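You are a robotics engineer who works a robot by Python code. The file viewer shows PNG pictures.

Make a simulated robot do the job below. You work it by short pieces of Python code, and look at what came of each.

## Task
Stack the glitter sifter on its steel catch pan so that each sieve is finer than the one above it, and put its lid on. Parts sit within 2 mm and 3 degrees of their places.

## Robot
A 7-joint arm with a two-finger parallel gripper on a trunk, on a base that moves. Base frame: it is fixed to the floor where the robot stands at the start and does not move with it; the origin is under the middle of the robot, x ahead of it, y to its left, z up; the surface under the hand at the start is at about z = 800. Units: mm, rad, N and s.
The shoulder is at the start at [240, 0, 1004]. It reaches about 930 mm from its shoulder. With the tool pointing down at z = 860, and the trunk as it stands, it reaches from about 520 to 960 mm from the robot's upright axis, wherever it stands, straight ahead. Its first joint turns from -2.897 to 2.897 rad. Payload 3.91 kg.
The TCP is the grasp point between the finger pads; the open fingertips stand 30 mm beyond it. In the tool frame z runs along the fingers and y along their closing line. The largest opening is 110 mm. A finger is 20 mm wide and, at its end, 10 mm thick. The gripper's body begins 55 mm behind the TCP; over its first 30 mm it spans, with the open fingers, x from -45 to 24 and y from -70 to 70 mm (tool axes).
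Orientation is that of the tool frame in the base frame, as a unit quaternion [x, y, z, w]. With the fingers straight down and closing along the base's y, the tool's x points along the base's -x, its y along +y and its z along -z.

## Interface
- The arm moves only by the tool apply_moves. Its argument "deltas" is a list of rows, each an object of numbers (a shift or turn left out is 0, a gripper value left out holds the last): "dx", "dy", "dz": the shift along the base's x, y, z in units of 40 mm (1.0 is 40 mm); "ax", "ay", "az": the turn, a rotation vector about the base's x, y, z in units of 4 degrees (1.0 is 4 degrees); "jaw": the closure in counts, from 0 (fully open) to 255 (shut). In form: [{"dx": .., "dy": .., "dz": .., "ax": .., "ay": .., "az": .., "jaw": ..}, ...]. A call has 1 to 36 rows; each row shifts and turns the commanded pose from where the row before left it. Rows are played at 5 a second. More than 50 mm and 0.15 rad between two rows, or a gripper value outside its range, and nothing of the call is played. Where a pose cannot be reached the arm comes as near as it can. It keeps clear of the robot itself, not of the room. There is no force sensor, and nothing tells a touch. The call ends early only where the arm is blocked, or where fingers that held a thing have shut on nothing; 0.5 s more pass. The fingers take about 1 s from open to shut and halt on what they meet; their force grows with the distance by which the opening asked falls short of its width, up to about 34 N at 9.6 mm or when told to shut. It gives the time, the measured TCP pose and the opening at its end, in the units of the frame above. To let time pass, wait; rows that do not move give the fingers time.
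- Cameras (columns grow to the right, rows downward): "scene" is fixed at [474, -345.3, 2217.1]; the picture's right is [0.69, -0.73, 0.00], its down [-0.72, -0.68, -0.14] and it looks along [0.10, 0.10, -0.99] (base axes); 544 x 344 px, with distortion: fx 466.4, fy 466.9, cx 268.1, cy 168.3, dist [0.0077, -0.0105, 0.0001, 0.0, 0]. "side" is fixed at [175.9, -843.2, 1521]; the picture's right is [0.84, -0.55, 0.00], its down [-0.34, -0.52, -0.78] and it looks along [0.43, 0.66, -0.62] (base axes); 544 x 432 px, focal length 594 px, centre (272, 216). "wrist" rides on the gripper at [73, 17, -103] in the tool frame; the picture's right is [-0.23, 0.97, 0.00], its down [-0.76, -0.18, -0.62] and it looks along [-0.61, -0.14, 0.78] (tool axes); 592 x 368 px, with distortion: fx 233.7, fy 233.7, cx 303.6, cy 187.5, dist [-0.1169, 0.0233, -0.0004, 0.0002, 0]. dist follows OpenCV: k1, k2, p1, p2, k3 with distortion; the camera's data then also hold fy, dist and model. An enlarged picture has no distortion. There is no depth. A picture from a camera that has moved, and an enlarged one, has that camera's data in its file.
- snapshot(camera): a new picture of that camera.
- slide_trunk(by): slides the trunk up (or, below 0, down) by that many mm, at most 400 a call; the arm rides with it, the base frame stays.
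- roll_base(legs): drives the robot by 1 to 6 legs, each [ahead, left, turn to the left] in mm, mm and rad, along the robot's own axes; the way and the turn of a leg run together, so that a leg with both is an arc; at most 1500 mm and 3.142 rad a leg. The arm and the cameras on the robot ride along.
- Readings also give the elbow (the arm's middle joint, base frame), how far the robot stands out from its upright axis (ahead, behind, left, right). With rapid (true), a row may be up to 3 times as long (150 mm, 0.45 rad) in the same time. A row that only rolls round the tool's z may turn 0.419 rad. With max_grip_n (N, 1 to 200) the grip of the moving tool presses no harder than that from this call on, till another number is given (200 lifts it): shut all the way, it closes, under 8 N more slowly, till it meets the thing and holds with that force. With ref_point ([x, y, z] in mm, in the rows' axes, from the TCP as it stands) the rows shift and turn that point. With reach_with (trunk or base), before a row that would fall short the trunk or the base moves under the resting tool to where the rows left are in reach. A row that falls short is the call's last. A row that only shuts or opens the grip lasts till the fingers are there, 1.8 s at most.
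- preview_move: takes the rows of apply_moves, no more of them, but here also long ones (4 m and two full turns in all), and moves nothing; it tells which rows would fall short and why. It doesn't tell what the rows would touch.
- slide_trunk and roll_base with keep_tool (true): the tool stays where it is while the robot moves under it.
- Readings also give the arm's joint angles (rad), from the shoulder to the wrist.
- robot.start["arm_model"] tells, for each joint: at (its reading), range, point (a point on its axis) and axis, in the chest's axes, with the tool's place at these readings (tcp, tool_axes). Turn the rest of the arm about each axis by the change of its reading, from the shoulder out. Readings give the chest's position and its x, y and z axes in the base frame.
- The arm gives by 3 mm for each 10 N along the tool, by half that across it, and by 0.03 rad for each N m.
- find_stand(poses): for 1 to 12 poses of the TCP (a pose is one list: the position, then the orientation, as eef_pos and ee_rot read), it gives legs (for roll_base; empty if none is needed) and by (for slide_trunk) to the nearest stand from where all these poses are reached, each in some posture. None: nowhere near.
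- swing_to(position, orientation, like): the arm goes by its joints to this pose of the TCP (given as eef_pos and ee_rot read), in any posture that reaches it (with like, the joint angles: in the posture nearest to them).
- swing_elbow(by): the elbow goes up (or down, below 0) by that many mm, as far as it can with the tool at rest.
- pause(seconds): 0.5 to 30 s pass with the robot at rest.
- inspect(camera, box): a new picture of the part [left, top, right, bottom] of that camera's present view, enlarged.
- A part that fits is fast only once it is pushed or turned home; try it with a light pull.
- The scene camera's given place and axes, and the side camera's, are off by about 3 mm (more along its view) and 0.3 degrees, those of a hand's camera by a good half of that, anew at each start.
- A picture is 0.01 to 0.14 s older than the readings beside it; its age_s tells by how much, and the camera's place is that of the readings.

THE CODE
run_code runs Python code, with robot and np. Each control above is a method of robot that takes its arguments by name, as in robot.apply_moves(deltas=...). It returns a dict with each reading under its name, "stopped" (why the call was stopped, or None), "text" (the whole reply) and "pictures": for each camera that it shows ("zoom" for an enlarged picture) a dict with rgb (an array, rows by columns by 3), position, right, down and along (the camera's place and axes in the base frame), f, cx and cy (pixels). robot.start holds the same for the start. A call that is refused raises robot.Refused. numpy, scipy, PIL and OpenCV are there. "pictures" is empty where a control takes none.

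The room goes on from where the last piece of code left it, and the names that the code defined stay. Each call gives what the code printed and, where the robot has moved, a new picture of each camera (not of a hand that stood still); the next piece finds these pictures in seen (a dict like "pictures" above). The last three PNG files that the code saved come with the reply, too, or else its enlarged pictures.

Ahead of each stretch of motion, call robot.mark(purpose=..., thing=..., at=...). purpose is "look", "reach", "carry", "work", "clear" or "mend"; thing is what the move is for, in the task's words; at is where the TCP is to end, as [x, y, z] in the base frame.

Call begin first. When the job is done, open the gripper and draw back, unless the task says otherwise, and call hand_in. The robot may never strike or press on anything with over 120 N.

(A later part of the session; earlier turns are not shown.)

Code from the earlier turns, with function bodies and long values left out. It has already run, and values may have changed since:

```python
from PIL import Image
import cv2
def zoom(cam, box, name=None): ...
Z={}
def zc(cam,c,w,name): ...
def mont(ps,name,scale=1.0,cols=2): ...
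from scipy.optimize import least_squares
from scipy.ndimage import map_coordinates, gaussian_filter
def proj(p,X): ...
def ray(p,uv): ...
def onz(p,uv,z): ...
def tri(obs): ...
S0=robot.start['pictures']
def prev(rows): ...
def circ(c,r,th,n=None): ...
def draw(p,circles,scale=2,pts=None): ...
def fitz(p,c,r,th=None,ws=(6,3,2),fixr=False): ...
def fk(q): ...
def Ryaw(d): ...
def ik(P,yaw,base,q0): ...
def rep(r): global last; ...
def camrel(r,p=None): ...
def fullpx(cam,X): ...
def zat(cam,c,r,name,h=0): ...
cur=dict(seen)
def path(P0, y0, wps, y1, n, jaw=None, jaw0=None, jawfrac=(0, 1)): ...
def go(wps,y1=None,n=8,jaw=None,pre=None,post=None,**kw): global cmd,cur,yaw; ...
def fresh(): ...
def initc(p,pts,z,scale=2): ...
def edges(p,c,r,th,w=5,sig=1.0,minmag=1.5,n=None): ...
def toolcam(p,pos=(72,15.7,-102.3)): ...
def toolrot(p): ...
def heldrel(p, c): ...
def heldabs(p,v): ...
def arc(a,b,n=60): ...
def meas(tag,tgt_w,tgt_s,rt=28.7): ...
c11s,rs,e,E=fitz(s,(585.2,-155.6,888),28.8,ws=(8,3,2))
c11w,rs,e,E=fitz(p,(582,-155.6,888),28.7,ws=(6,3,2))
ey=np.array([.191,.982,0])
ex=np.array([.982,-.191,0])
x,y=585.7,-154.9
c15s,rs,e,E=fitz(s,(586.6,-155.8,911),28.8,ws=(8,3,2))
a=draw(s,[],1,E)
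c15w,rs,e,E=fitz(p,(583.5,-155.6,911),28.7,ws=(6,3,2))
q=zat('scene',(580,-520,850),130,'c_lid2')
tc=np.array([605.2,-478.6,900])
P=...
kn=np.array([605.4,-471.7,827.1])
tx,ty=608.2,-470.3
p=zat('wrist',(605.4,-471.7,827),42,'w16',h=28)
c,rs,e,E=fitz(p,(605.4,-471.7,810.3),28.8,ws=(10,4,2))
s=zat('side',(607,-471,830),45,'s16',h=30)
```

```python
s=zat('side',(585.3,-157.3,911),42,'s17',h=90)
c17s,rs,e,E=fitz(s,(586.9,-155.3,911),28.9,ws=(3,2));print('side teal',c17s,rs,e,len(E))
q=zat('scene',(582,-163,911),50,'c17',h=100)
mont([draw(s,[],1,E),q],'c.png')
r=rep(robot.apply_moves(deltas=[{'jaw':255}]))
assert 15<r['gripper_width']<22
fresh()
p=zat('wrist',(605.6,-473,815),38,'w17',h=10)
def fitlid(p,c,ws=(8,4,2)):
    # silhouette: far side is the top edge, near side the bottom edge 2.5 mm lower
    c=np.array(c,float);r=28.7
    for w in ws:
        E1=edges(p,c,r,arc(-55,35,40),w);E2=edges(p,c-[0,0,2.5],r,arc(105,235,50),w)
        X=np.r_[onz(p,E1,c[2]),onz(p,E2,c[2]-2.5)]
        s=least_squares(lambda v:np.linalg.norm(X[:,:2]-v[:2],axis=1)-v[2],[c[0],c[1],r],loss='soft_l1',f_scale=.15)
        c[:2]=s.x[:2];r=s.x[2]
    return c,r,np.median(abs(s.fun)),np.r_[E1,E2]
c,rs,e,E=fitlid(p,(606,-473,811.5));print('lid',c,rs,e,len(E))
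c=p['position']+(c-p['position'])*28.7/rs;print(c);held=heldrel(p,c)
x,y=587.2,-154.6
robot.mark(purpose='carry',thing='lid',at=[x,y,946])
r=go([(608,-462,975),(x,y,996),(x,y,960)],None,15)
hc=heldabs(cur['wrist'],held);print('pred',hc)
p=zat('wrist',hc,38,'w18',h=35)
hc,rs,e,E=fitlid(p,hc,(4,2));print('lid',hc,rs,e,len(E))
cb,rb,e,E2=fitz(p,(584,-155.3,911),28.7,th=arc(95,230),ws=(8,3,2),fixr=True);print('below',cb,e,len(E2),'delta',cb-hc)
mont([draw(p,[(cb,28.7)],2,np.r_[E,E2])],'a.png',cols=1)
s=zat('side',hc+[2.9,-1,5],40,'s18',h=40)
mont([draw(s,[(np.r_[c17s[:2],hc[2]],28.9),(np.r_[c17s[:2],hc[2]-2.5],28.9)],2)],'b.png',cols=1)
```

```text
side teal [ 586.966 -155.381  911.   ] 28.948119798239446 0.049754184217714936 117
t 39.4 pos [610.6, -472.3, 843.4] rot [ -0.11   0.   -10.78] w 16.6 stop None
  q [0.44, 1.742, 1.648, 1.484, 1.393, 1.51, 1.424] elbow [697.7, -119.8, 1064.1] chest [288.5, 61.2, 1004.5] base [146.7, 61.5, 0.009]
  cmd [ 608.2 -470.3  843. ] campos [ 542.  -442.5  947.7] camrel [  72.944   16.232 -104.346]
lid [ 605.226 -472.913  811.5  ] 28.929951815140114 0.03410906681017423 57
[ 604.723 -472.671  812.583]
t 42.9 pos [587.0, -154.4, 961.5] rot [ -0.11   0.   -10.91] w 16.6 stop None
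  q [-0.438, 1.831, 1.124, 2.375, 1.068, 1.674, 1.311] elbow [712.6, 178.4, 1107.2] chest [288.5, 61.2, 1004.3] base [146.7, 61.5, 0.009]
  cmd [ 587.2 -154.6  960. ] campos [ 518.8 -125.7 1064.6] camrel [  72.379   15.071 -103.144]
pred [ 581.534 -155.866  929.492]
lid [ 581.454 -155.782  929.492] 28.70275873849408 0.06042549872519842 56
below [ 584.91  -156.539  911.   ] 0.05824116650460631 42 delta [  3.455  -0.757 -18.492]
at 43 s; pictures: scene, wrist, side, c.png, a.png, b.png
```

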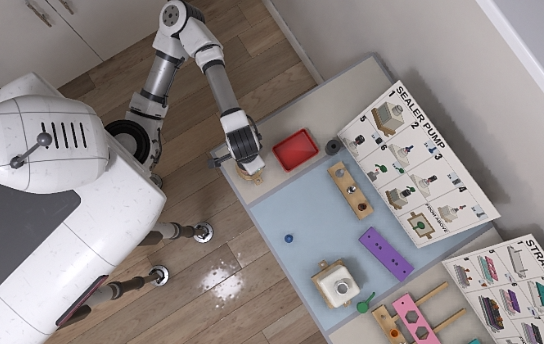

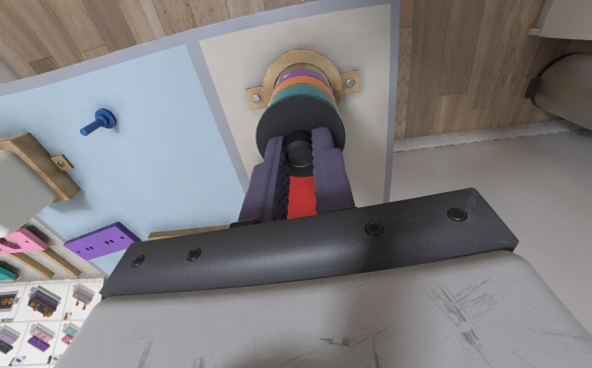

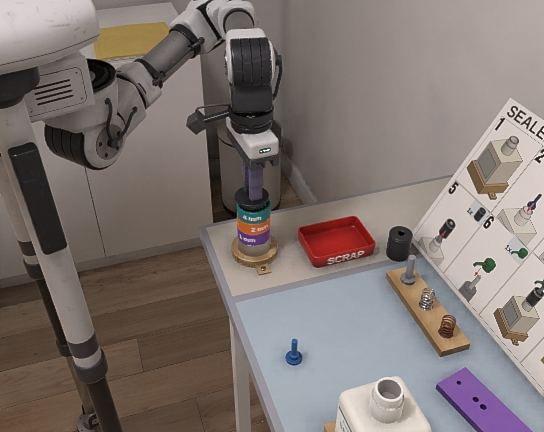

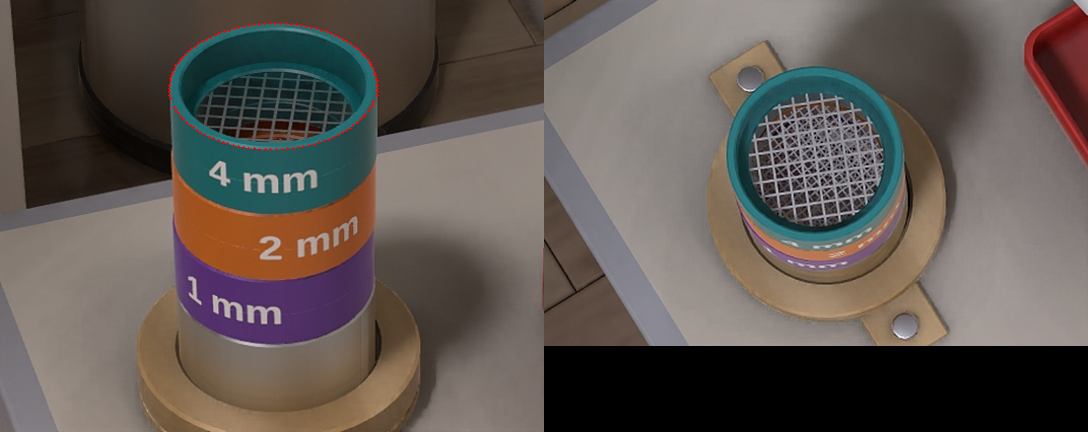

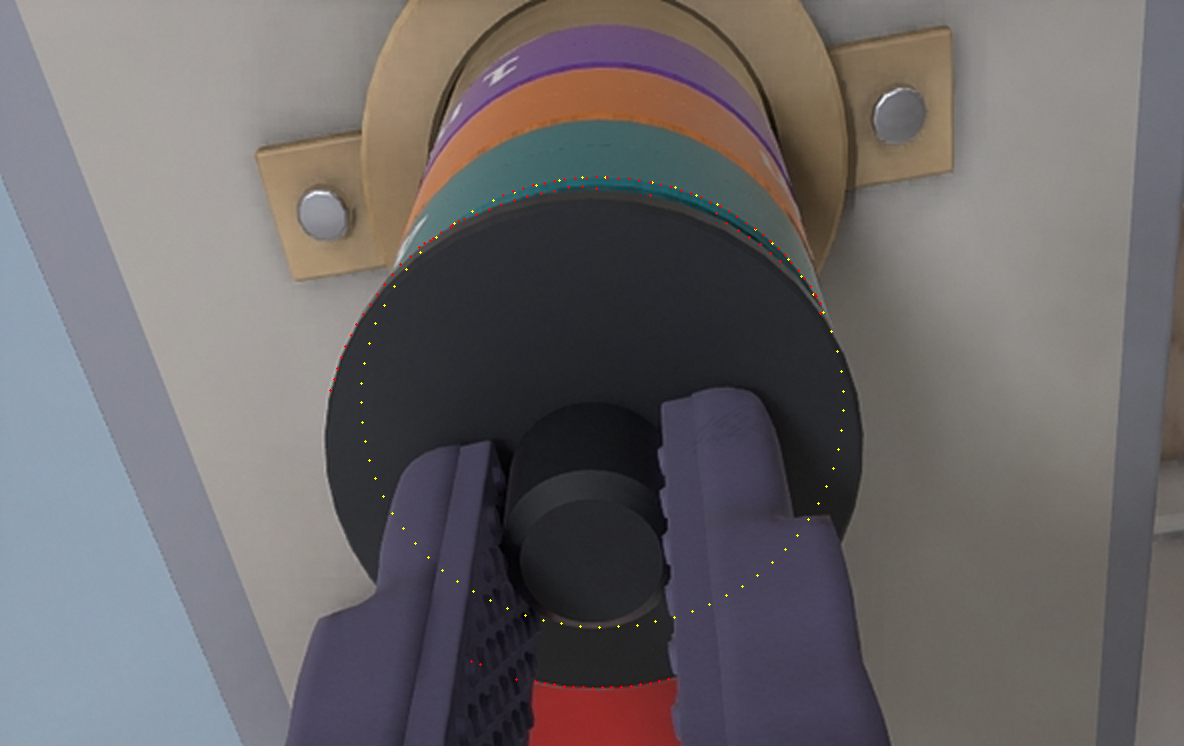

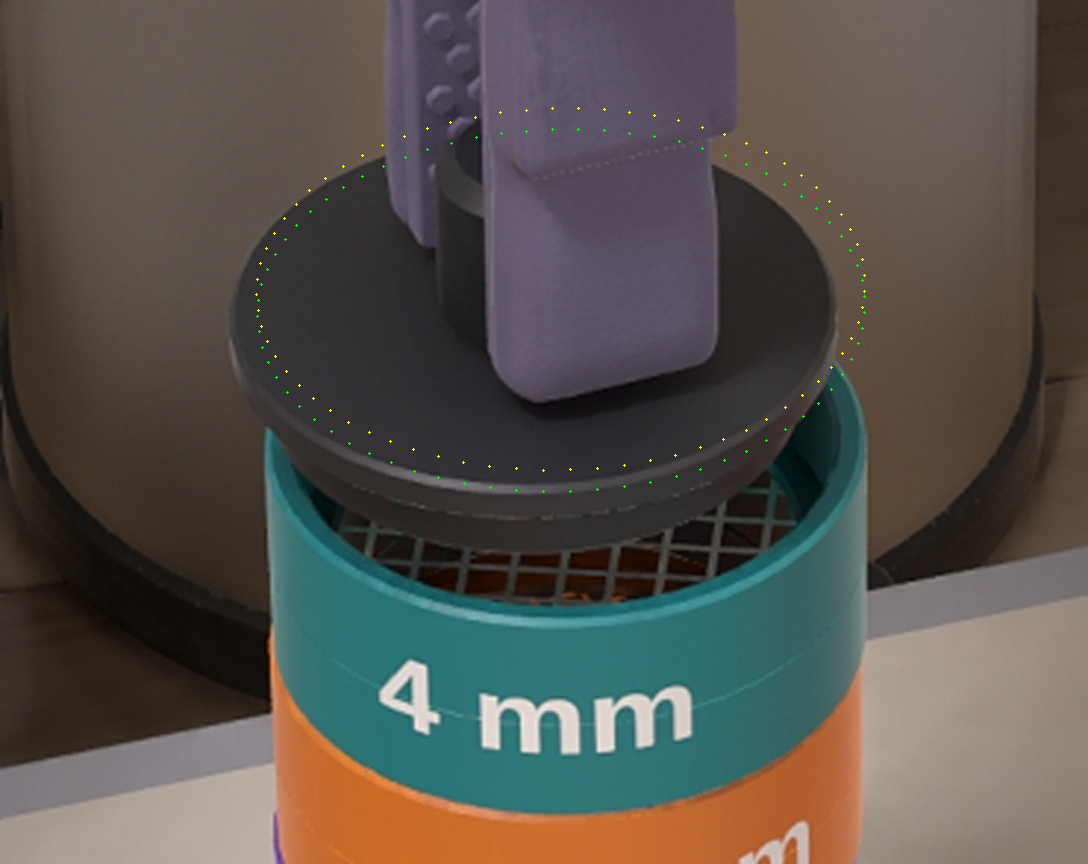

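```python
x,y=589.6,-154.9
r=go([(x,y,958),(x,y,953),(x,y,942.5)],None,7)
hc=heldabs(cur['wrist'],held);print('pred',hc)
p=zat('wrist',hc,38,'w19',h=35)
mont([draw(p,[],2)],'a.png',cols=1)
s=zat('side',hc+[2.9,-1,5],40,'s19',h=60)
mont([draw(s,[],2)],'b.png',cols=1)
```

```text
t 44.3 pos [588.5, -154.9, 947.6] rot [ -0.11   0.   -10.78] w 16.6 stop None
  q [-0.44, 1.813, 1.161, 2.388, 1.107, 1.66, 1.314] elbow [712.9, 180.1, 1106.4] chest [288.2, 61.4, 1004.6] base [146.7, 61.5, 0.009]
  cmd [ 589.6 -154.9  942.5] campos [ 520.9 -125.8 1051. ] camrel [  71.831   15.733 -103.445]
pred [ 583.795 -156.006  915.985]
at 44 s; pictures: scene, wrist, side, a.png, b.png
```

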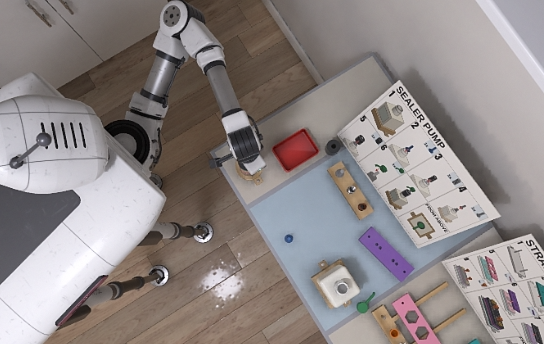

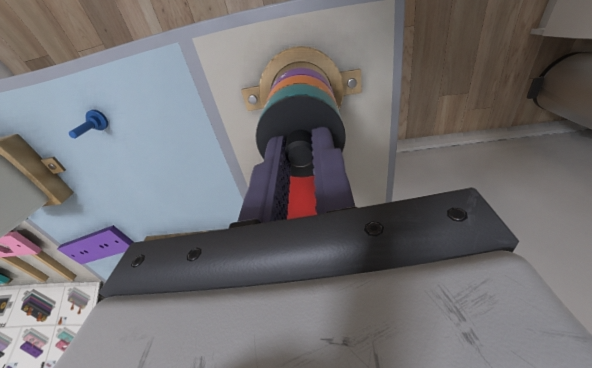

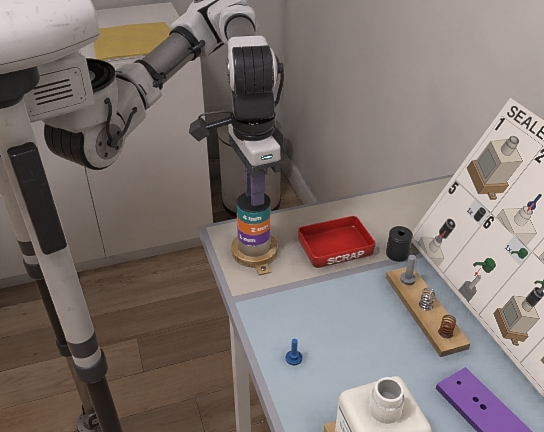

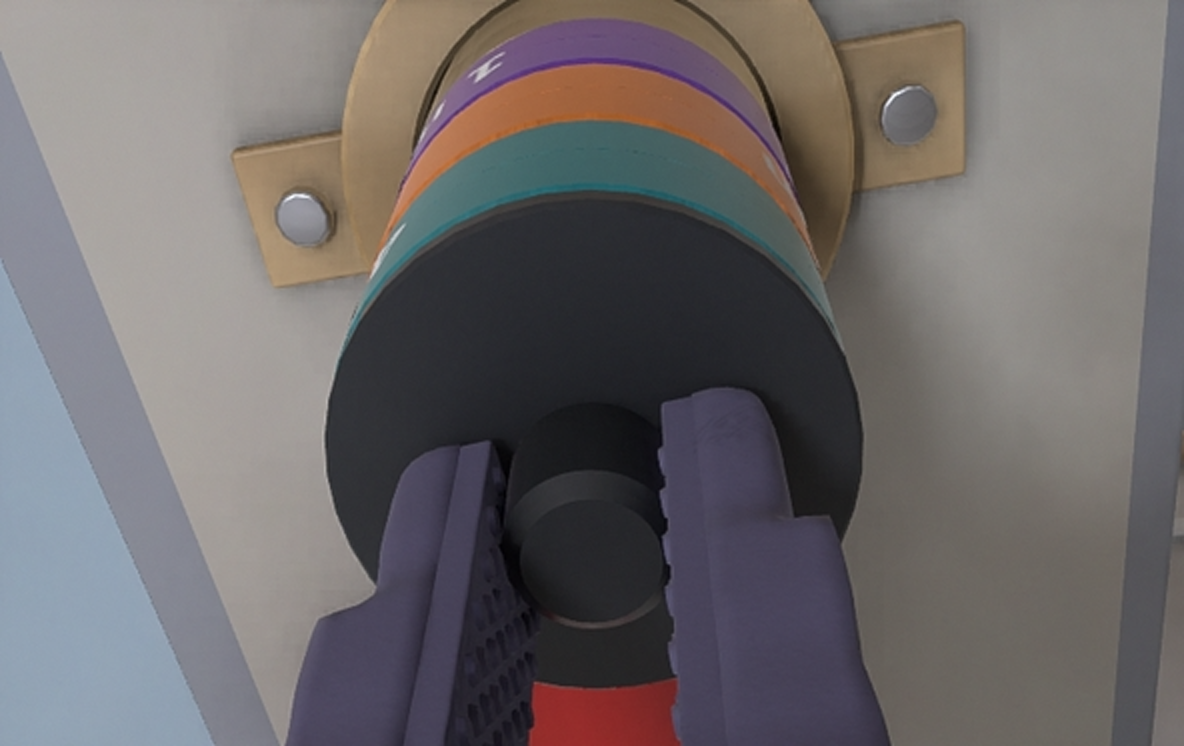

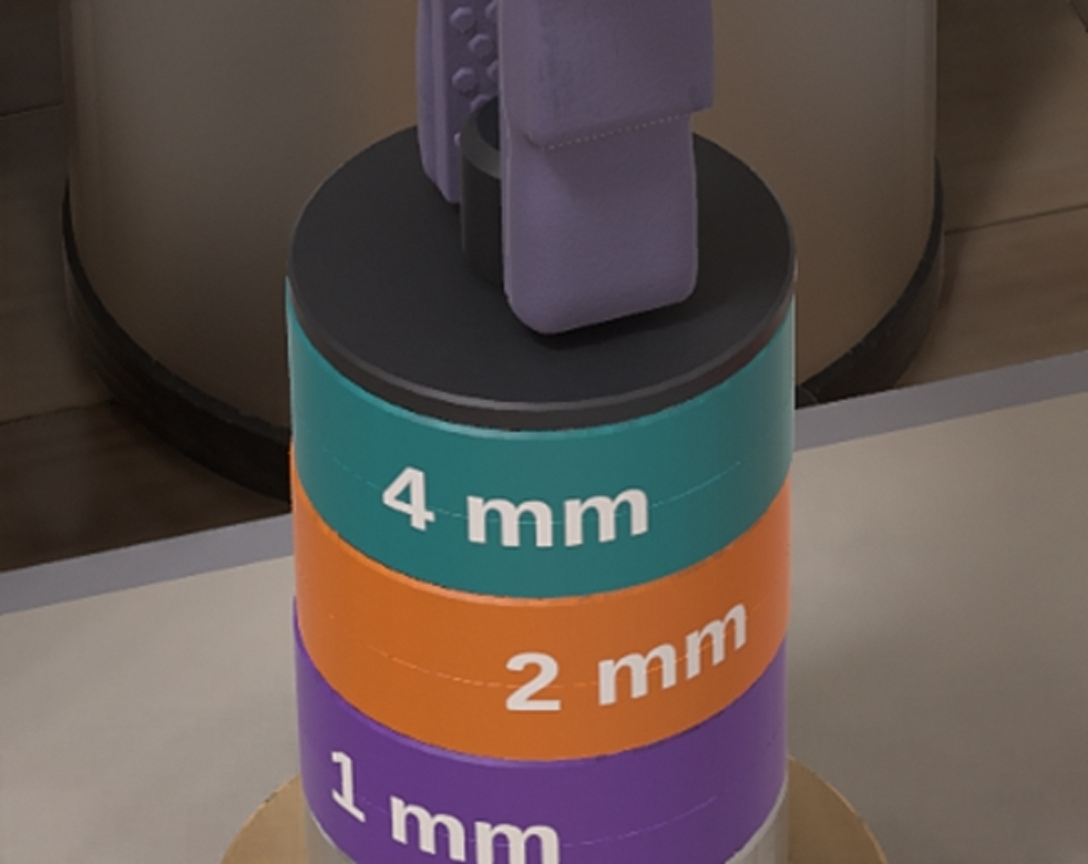

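```python
p=Z['w19']
sc_=onz(p,(np.array([(303,219),(907,115)])+.5)/2-.5,808);print(sc_,sc_.mean(0))
hc,rs,e,E=fitlid(p,hc,(4,2));print('lid',hc,rs,e)
v=hc[:2]-p['position'][:2];v/=np.linalg.norm(v);perp=np.array([-v[1],v[0]])
print('perp',perp,(hc-sc_.mean(0))[:2]@perp)
def sil(p,c,zs,r=28.85,w=9):
    out=[]
    v=np.array(c[:2])-p['position'][:2];D=np.linalg.norm(v);a=np.arctan2(v[1],v[0]);b=np.pi-np.arccos(r/D)
    img=gaussian_filter(p['rgb'].astype(float),(.8,.8,0))
    for z0,z1 in zs:
        ang=[]
        for sg in (1,-1):
            offs=np.arange(-2.5,2.5,.02);n=np.array([np.cos(a+sg*b),np.sin(a+sg*b)]);G=0
            for z in np.linspace(z0,z1,12):
                X=np.c_[np.array(c[:2])+(r+offs)[:,None]*n,np.full(len(offs),z)];q=proj(p,X)
                val=np.stack([map_coordinates(img[...,k],[q[:,1],q[:,0]],order=1) for k in range(3)],1)
                G=G+np.linalg.norm(gaussian_filter(np.gradient(val,axis=0),(5,0)),axis=1)
            ang.append(offs[G.argmax()])
        out.append(((z0,z1),'left+ offset',round((ang[0]-ang[1])/2,2),'r',round(r+(ang[0]+ang[1])/2,2)))
    return out
s=zat('side',(585.5,-156.5,925),38,'s19b',h=110)
for o in sil(s,(585.1,-157.74),[(826,838),(846,862),(869,885),(892,908),(912.5,914)]): print('side',o)
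for o in sil(p,sc_.mean(0),[(828,838),(848,862),(869,885),(892,908),(913,915)],r=28.7): print('wrist',o)
mont([draw(s,[],2)],'b.png',cols=1)
```

```text
[[ 569.941 -206.001  808.   ]
 [ 595.846 -106.217  808.   ]] [ 582.893 -156.109  808.   ]
lid [ 583.689 -156.196  915.985] 28.645412081912994 0.07226577232625608
perp [0.436 0.9  ] 0.26817495222416843
side ((826, 838), 'left+ offset', np.float64(0.27), 'r', np.float64(28.58))
side ((846, 862), 'left+ offset', np.float64(0.61), 'r', np.float64(28.64))
side ((869, 885), 'left+ offset', np.float64(0.08), 'r', np.float64(28.77))
side ((892, 908), 'left+ offset', np.float64(-0.43), 'r', np.float64(28.9))
side ((912.5, 914), 'left+ offset', np.float64(-0.15), 'r', np.float64(28.66))
wrist ((828, 838), 'left+ offset', np.float64(0.31), 'r', np.float64(29.05))
wrist ((848, 862), 'left+ offset', np.float64(0.38), 'r', np.float64(28.56))
wrist ((869, 885), 'left+ offset', np.float64(1.02), 'r', np.float64(28.24))
wrist ((892, 908), 'left+ offset', np.float64(0.3), 'r', np.float64(28.08))
wrist ((913, 915), 'left+ offset', np.float64(0.37), 'r', np.float64(28.47))
at 44 s; pictures: b.png
```

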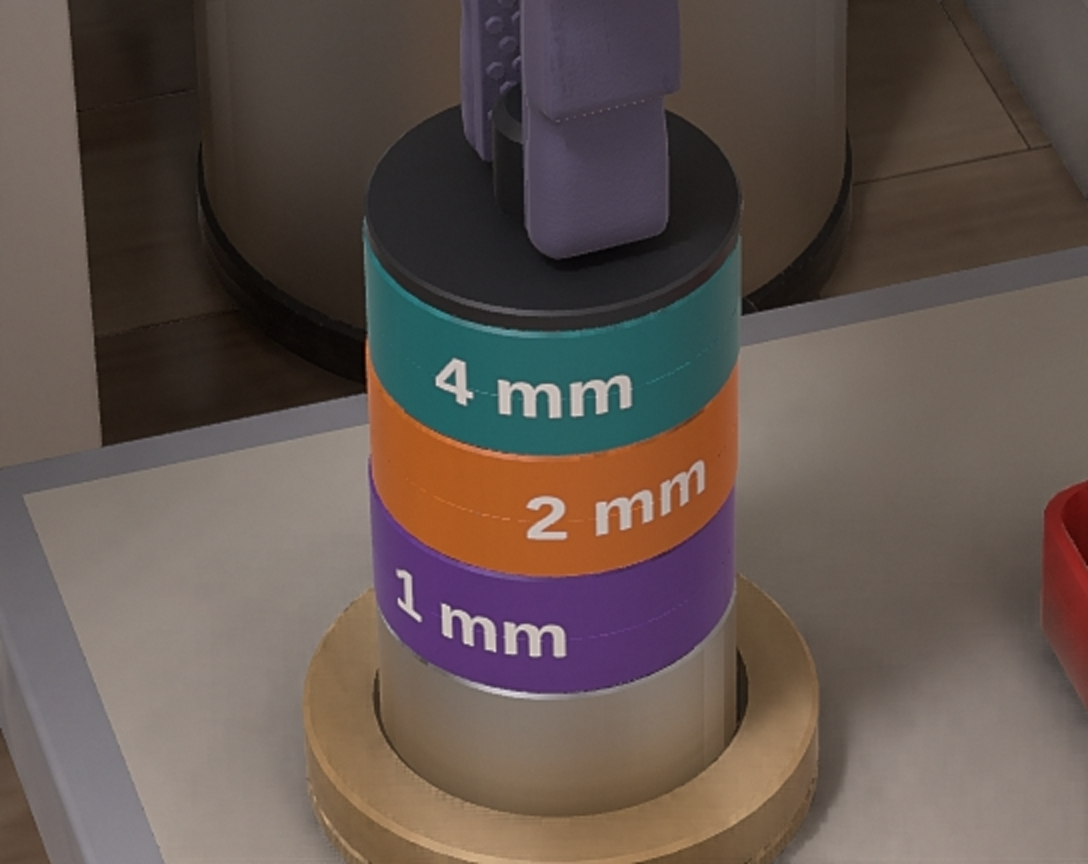

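```python
robot.mark(purpose='clear',thing='lid',at=[592,-130,1060])
r=go([(x,y,1005),(592,-130,1060)],None,6,pre=[{'jaw':155}],jaw=0,jawfrac=(.3,1))
s=zat('side',(585.5,-156.5,930),40,'s20',h=115)
for o in sil(s,(585.1,-157.74),[(826,838),(846,862),(869,885),(892,908),(912.5,914)]): print('side',o)
p=zat('wrist',(583.7,-156,916),55,'w20',h=110)
hc,rs,e,E=fitlid(p,(583.7,-156,916),(6,3,2));print('lid',hc,rs,e)
mont([draw(s,[],2)],'a.png',cols=1);mont([draw(p,[],2)],'b.png',cols=1)
```

```text
t 46.9 pos [592.7, -130.6, 1061.5] rot [ -0.11   0.23 -10.78] w 110.1 stop None
  q [-0.487, 1.904, 0.881, 2.218, 0.859, 1.854, 1.375] elbow [693.1, 193.9, 1145.6] chest [288.5, 61.2, 1004.3] base [146.7, 61.5, 0.009]
  cmd [ 592. -130. 1060.] campos [ 525.2 -100.3 1164.4] camrel [  72.367   16.893 -102.667]
side ((826, 838), 'left+ offset', np.float64(1.2), 'r', np.float64(27.67))
side ((846, 862), 'left+ offset', np.float64(0.68), 'r', np.float64(28.59))
side ((869, 885), 'left+ offset', np.float64(0.23), 'r', np.float64(28.8))
side ((892, 908), 'left+ offset', np.float64(-0.07), 'r', np.float64(28.88))
side ((912.5, 914), 'left+ offset', np.float64(0.06), 'r', np.float64(28.69))
lid [ 584.758 -154.557  916.   ] 28.624824466298396 0.09222660693950147
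at 47 s; pictures: scene, wrist, side, a.png, b.png
```

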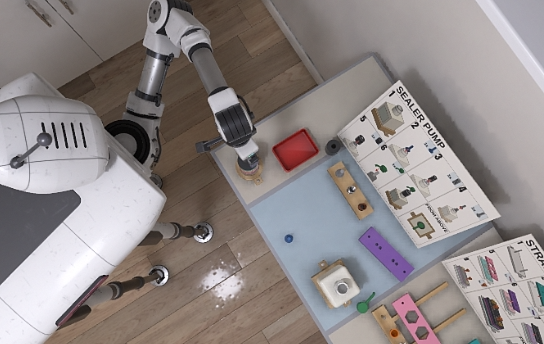

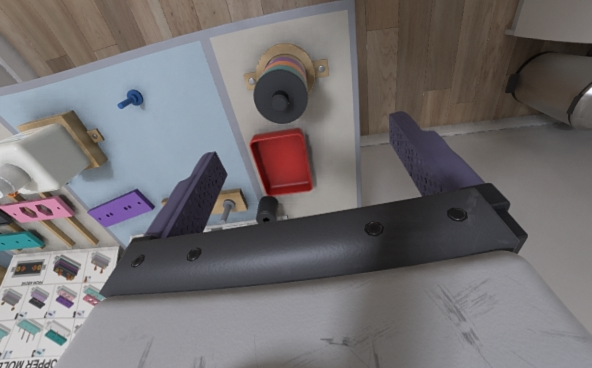

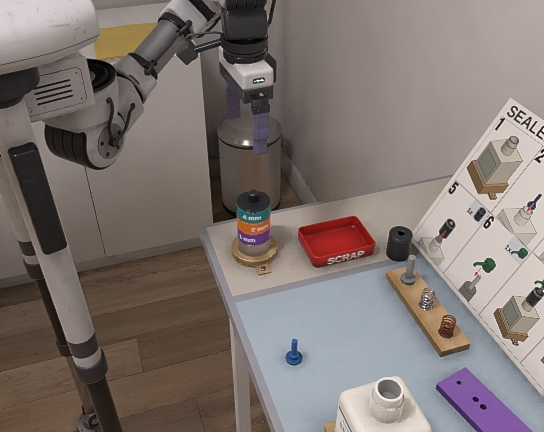

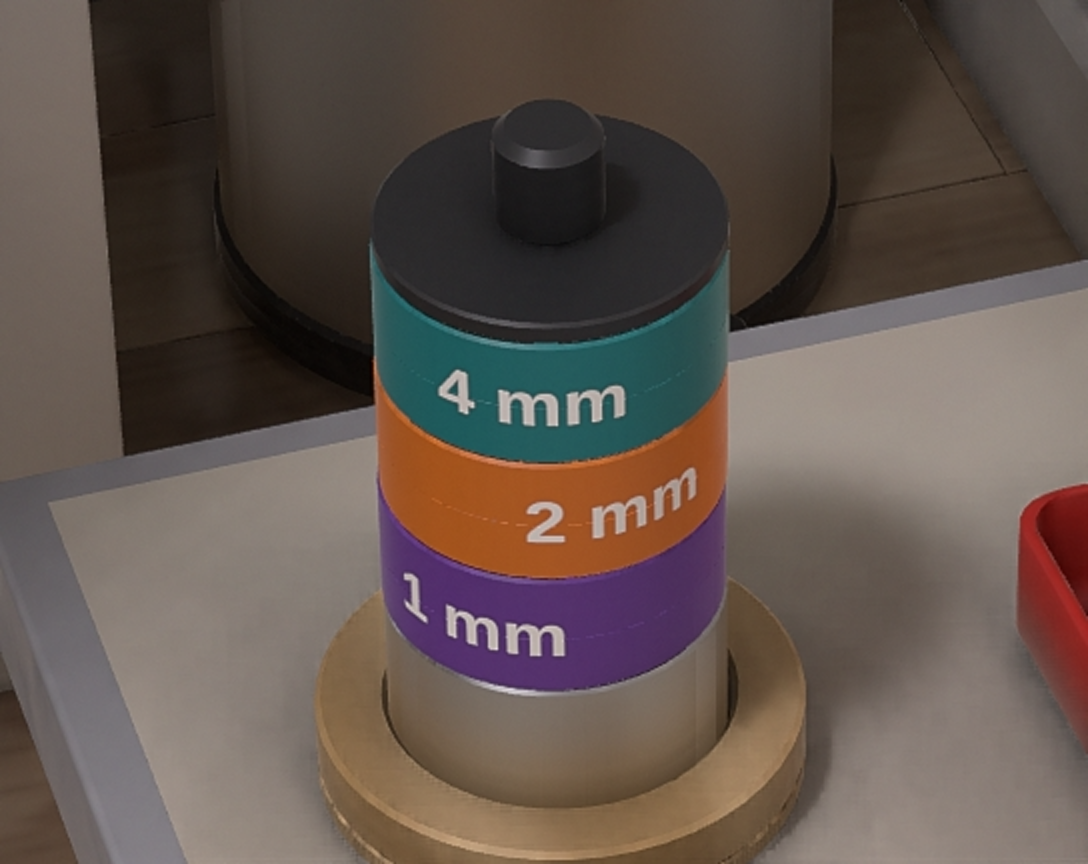

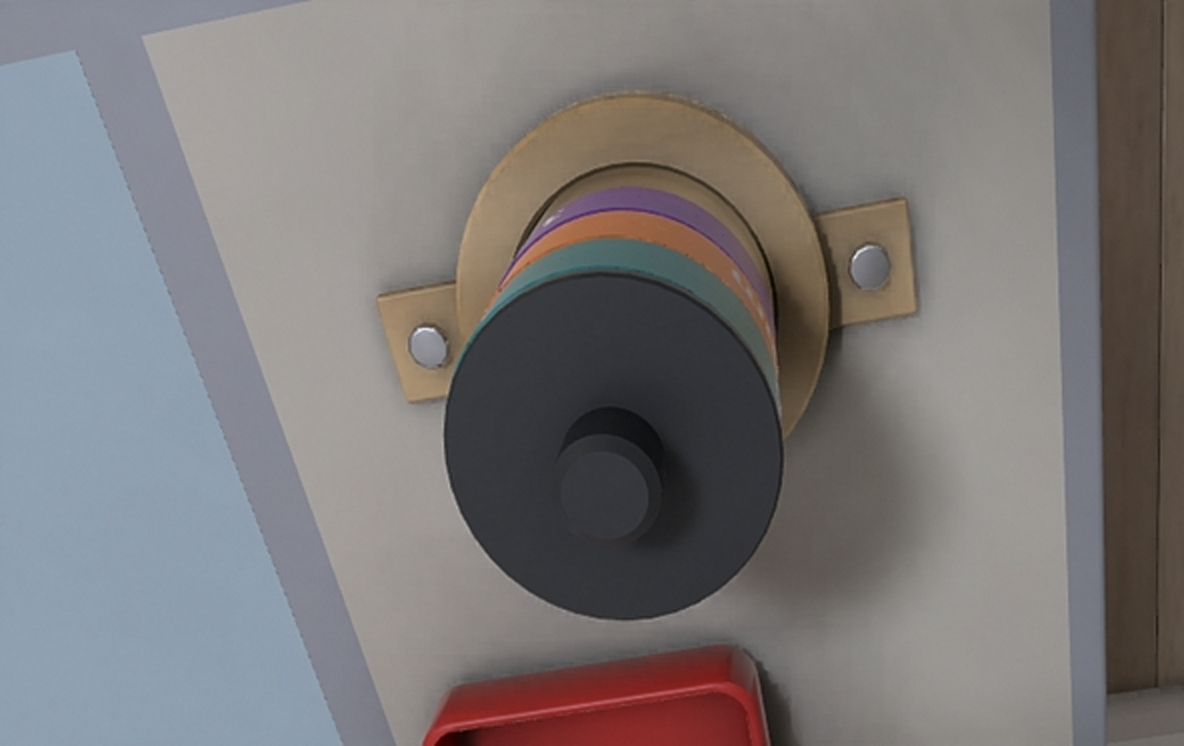

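```python
p=Z['w20']
sc_=onz(p,(np.array([(429,347),(870,268)])+.5)/2-.5,808);print(sc_.mean(0),hc)
v=hc[:2]-p['position'][:2];v/=np.linalg.norm(v);perp=np.array([-v[1],v[0]])
print('perp',perp,(hc-sc_.mean(0))[:2]@perp)
a=zoom('scene',[350,240,544,344]);b=zoom('wrist',[0,130,200,320]);c=zoom('scene',[280,40,440,200]);d=zoom('side',[280,160,544,432])
mont([a,b,c,d],'a.png')
```

```text
[ 583.668 -155.511  808.   ] [ 584.758 -154.557  916.   ]
perp [0.673 0.739] 1.4391709842506248
at 47 s; pictures: a.png
```

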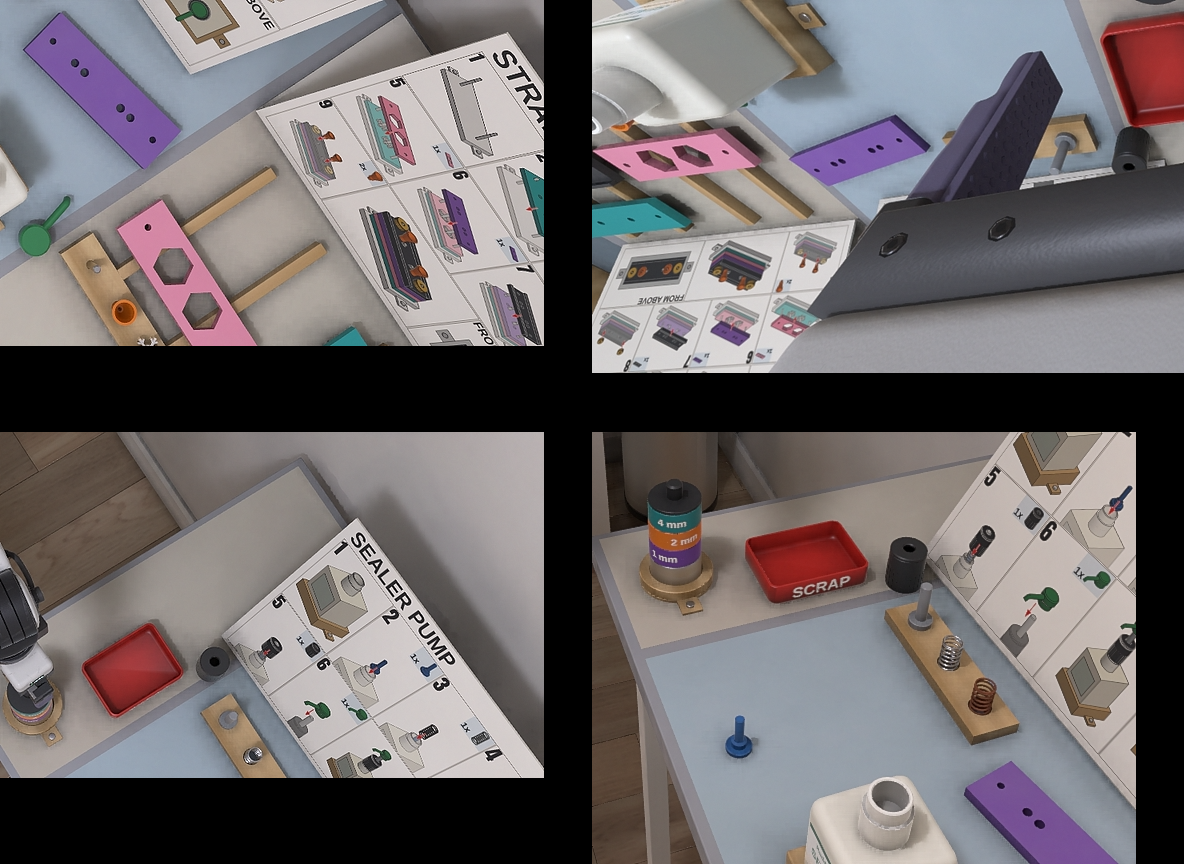

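```python
q=zat('scene',(582,-163,916),50,'c21',h=105)
p1=Z['c1_pan']
c0,r0=initc(p1,[(870-592,455-373),(870-592,642-373),(776-592,548-373),(963-592,548-373)],842,scale=1)
cp,rp,e,Ep=fitz(p1,c0,r0,ws=(2.5,2));print('scene pan',cp,rp,e,len(Ep))
ct,rt,e,Et=fitz(Z['c17'],onz(Z['c17'],(815-544,154),911)[0],28.8,ws=(3,2));print('scene teal (before lid)',ct,rt,e,len(Et))
cl,rl,e,El=fitz(q,np.r_[ct[:2],914],28.8,th=arc(130,330),ws=(4,2),fixr=True);print('scene lid',cl,rl,e,len(El))
s=zat('side',(585.5,-156.5,920),36,'s21',h=15)
cs,rs,e,Es=fitz(s,(587,-154.5,914.5),28.4,ws=(8,4,2));print('side lid',cs,rs,e,len(Es))
cs2,rs,e,Es2=fitz(Z['s19'],(587,-155.5,914.5),28.4,ws=(8,4,2));print('side lid held',cs2,rs,e,len(Es2))
mont([draw(p1,[],1,Ep),draw(Z['c17'],[],1,Et),draw(q,[],1,El),draw(s,[],1,Es)],'a.png')
s2=zoom('side',[215,216,295,280])
mont([Z['s_pan'],s2],'b.png',scale=1.5)
```

```text
scene pan [ 582.769 -163.287  842.   ] 28.792786704769355 0.05766810911115883 99
scene teal (before lid) [ 583.296 -162.237  911.   ] 28.95215899422792 0.07752843823536715 114
scene lid [ 583.684 -161.028  914.   ] 28.8 0.07682868530365106 48
side lid [ 587.791 -153.718  914.5  ] 28.87023459277316 0.041733243760814887 96
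side lid held [ 588.055 -154.16   914.5  ] 28.279642594974792 0.04558638706188489 93
at 47 s; pictures: a.png, b.png
```

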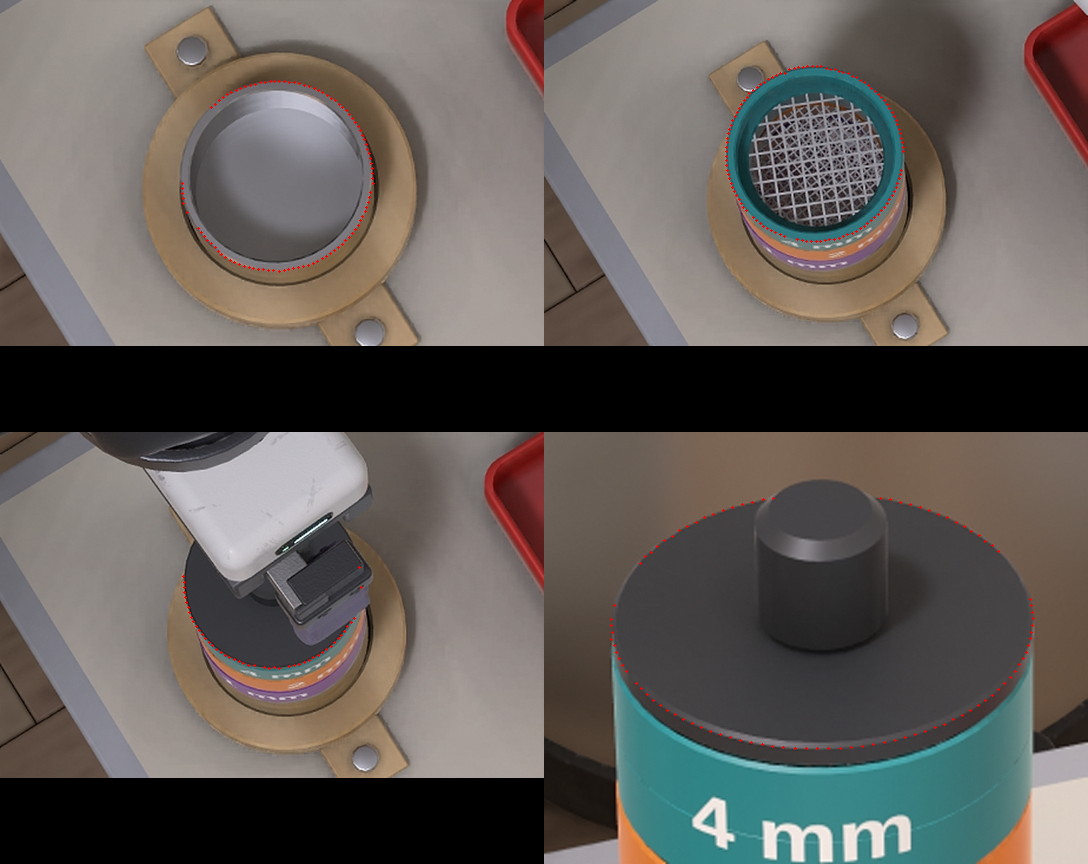

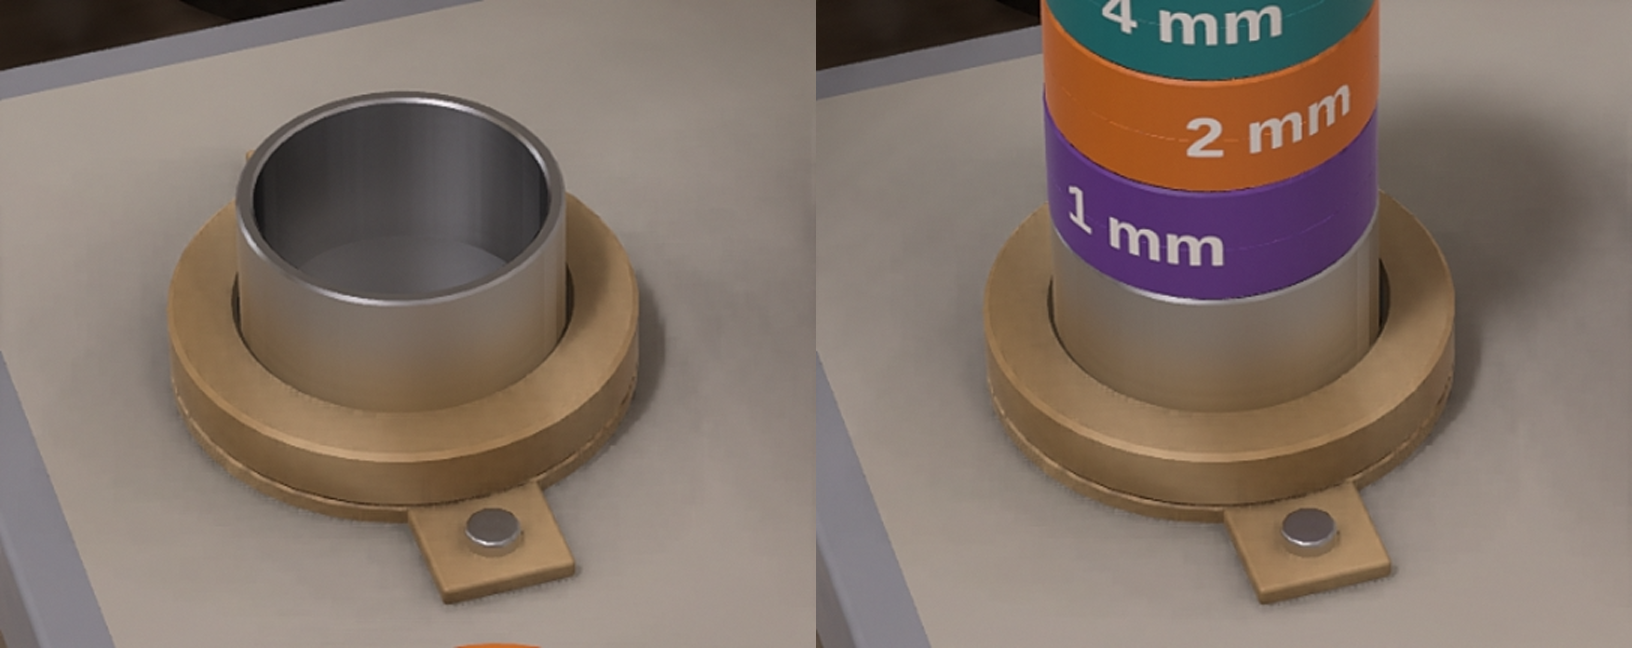

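```python
p=zat('wrist',(584.5,-155,916),31,'w22',h=100)
s1=zat('side',(586,-156,917),31,'s22',h=32);s2=zat('side',(586,-156,868),31,'s23',h=32)
mont([draw(p,[],2.5)],'a.png',cols=1);mont([draw(s1,[],2)],'b.png',cols=1);mont([draw(s2,[],2)],'c.png',cols=1)
print(p['f'],s1['f'])
```

```text
1107.4 6746.6
at 47 s; pictures: a.png, b.png, c.png
```

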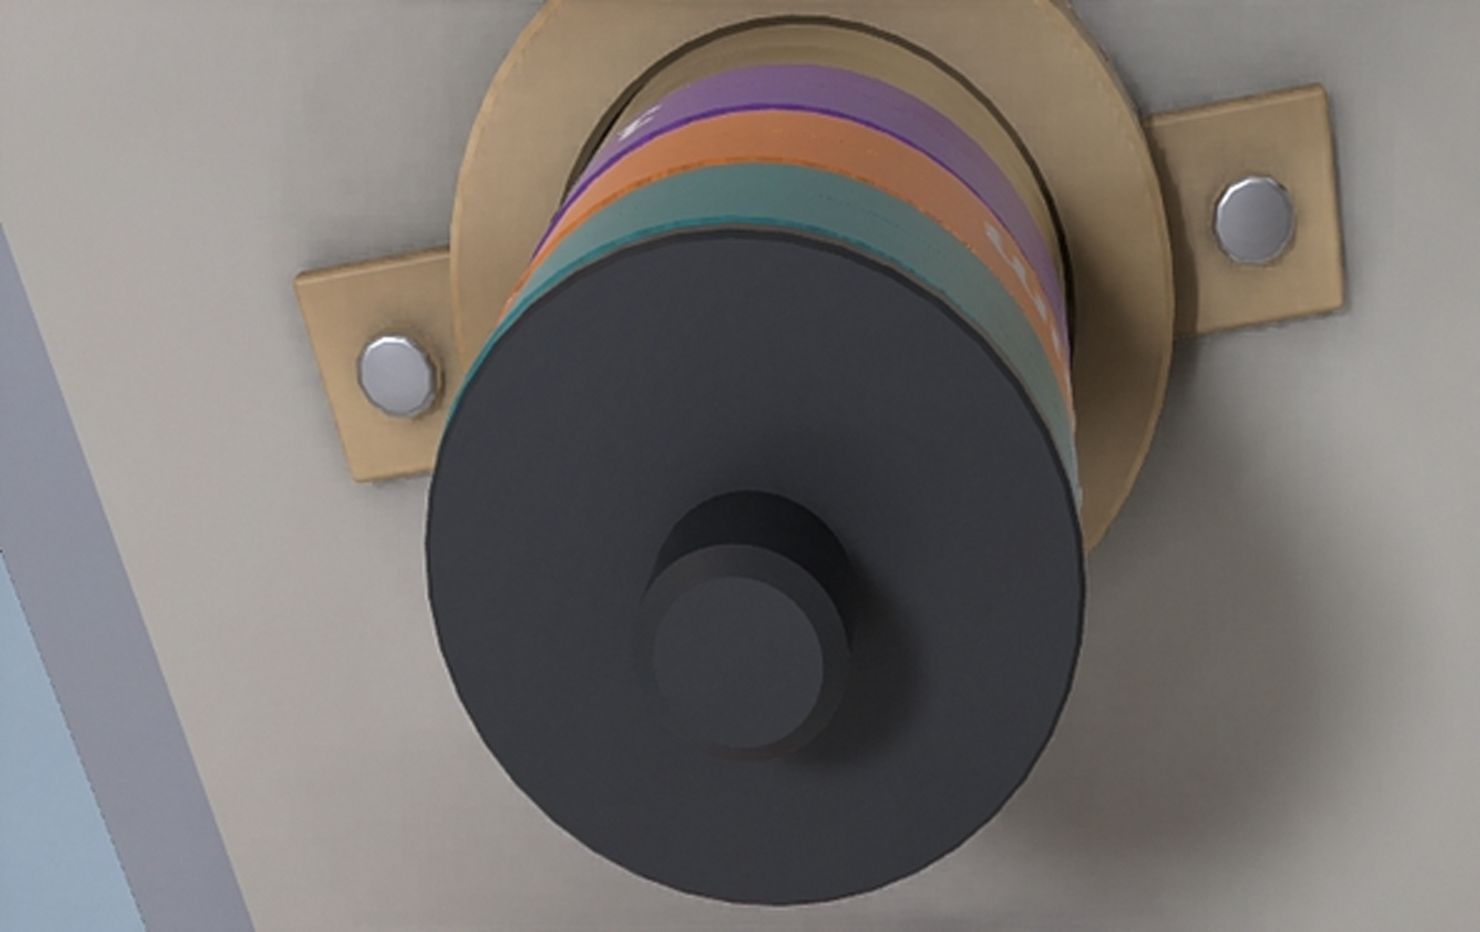

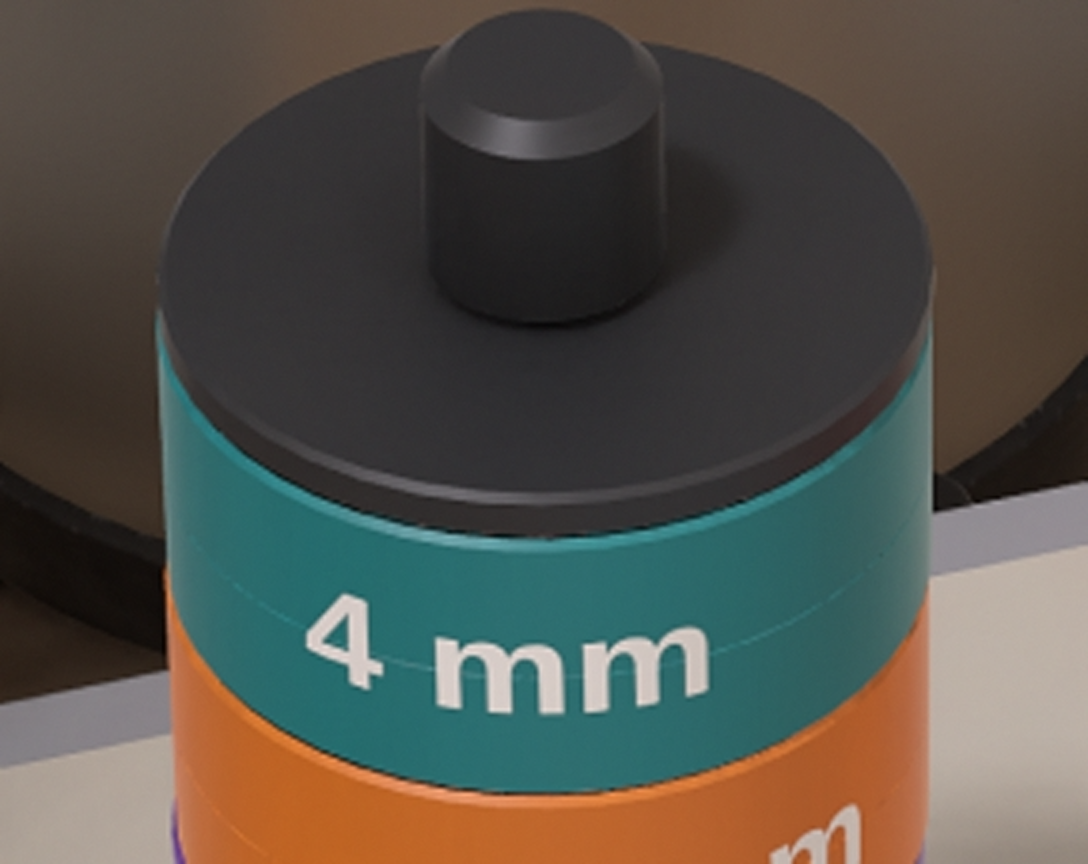

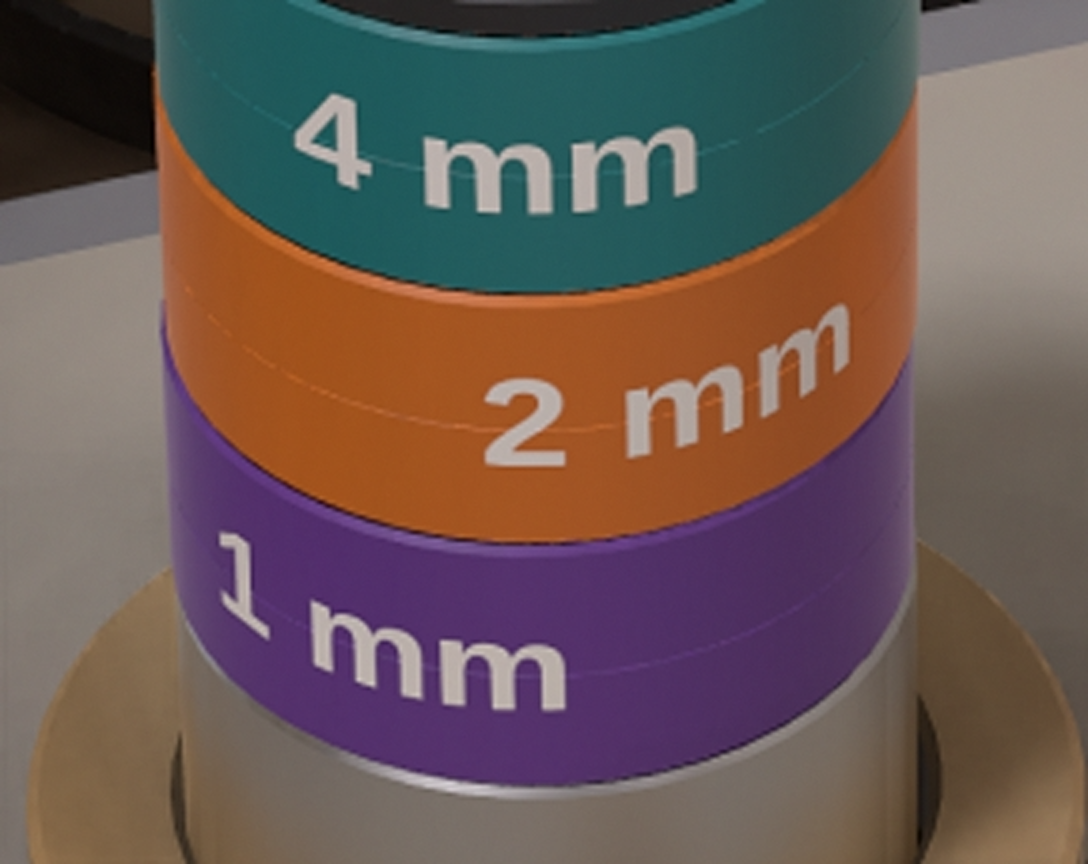

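```python
def unwrap(p,c,r,z0,z1,dth=75,dz=0.05):
    v=np.array(p['position'][:2])-np.array(c[:2]);a=np.arctan2(v[1],v[0])
    th=a+np.radians(np.linspace(-dth,dth,301));zs=np.arange(z1,z0,-dz)
    X=np.stack([np.c_[c[0]+r*np.cos(th),c[1]+r*np.sin(th),np.full(len(th),z)] for z in zs]).reshape(-1,3)
    q=proj(p,X);img=p['rgb'].astype(float)
    U=np.stack([map_coordinates(img[...,k],[q[:,1],q[:,0]],order=3) for k in range(3)],1).reshape(len(zs),len(th),3)
    return U,zs,np.degrees(th-a)
from scipy.signal import find_peaks
def prof(p,c,r,z0,z1,lo=-20,hi=20,h=2):
    U,zs,th=unwrap(p,c,r,z0,z1)
    m=U[:,(th>=lo)&(th<=hi)].mean(1);g=np.linalg.norm(gaussian_filter(np.gradient(m,.05,axis=0),(2,0)),axis=1)
    i,_=find_peaks(g,height=h,prominence=h)
    return [(round(float(zs[k]),2),int(g[k])) for k in i]
c=(584.9,-157.6)
for nm,rg in [('s23',(838,848)),('s23',(861,872)),('s23',(885,896)),('s22',(885,896)),('s22',(909,922))]:
    print(nm,prof(Z[nm],c,28.85,*rg,h=8))
print('held lid',prof(Z['s19'],c,28.85,861,922,h=8))
print('orange held',prof(Z['s10'],c,28.85,838,896,-25,0,h=8))
print('orange hover',prof(Z['s9'],c,28.85,838,872,-25,0,h=8))
print('teal hover',prof(Z['s13'],c,28.85,861,896,-25,0,h=8))
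print('lid hover',prof(Z['s18'],c,28.85,885,918,h=8))
print('pan',prof(Z['s5'],c,28.85,838,846,h=8))
# wrist: bottom edge of each tier
p=Z['w22'];ims=[];EE=[]
v=np.array([583.7,-155.5])-p['position'][:2];a=np.degrees(np.arctan2(-v[1],-v[0]));v/=np.linalg.norm(v);perp=np.array([-v[1],v[0]])
print(prof(p,(583.7,-155.5),28.7,805,925,-10,10,h=3))
U,zs,th=unwrap(p,(583.7,-155.5),28.7,805,925,dth=70,dz=.15)
Image.fromarray(cv2.resize(U.clip(0,255).astype(np.uint8),(900,800))).save('a.png')
```

```text
s23 [(842.65, 295), (841.5, 144)]
s23 [(867.1, 212), (866.65, 201), (865.6, 85)]
s23 [(890.85, 316), (889.75, 109)]
s22 [(890.85, 359), (889.75, 120)]
s22 [(919.3, 120), (918.15, 140), (914.95, 319), (913.85, 132)]
held lid [(918.6, 119), (917.5, 112), (914.45, 218), (913.35, 88), (904.45, 209), (903.05, 82), (901.75, 28), (901.25, 32), (898.05, 180), (890.6, 214), (889.4, 80), (882.45, 49), (881.1, 18), (880.5, 35), (880.0, 18), (879.1, 15), (877.9, 35), (877.35, 37), (875.6, 67), (874.15, 153), (866.65, 139), (865.5, 52)]
orange held [(895.65, 35), (895.0, 25), (894.15, 37), (893.4, 24), (892.0, 224), (890.45, 95), (889.3, 122), (882.4, 74), (881.1, 35), (880.05, 37), (879.35, 15), (877.7, 35), (877.15, 35), (875.6, 87), (874.15, 160), (866.6, 126), (865.55, 44), (857.4, 26), (856.75, 255), (855.4, 81), (853.95, 19), (853.45, 18), (851.0, 18), (850.3, 180), (849.65, 26), (843.45, 40), (842.7, 359), (841.5, 217), (840.85, 18)]
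orange hover [(871.4, 43), (870.85, 38), (870.2, 43), (869.6, 34), (868.25, 78), (867.3, 15), (866.65, 152), (865.45, 115), (864.8, 13), (857.35, 32), (856.7, 256), (855.35, 78), (853.85, 20), (853.35, 18), (850.95, 23), (850.2, 191), (849.6, 23), (843.45, 42), (842.8, 334), (841.55, 191), (840.9, 22)]
teal hover [(894.95, 10), (894.2, 34), (893.45, 14), (892.05, 218), (890.5, 205), (889.35, 135), (882.5, 81), (881.1, 34), (880.1, 39), (879.4, 14), (877.75, 39), (877.25, 44), (875.65, 110), (874.2, 159), (866.65, 145), (865.6, 55)]
lid hover [(916.55, 55), (915.7, 133), (914.35, 180), (913.2, 128), (904.35, 218), (902.95, 91), (901.7, 23), (901.15, 24), (897.95, 169), (890.5, 202), (889.4, 48)]
pan [(844.05, 23), (843.25, 33), (842.6, 351), (841.4, 131)]
[(918.9, 12), (915.4, 20), (911.85, 17), (898.5, 3), (888.85, 25), (863.3, 49), (861.05, 35), (837.5, 17), (815.2, 9), (812.7, 49), (806.9, 53)]
at 47 s; pictures: a.png
```

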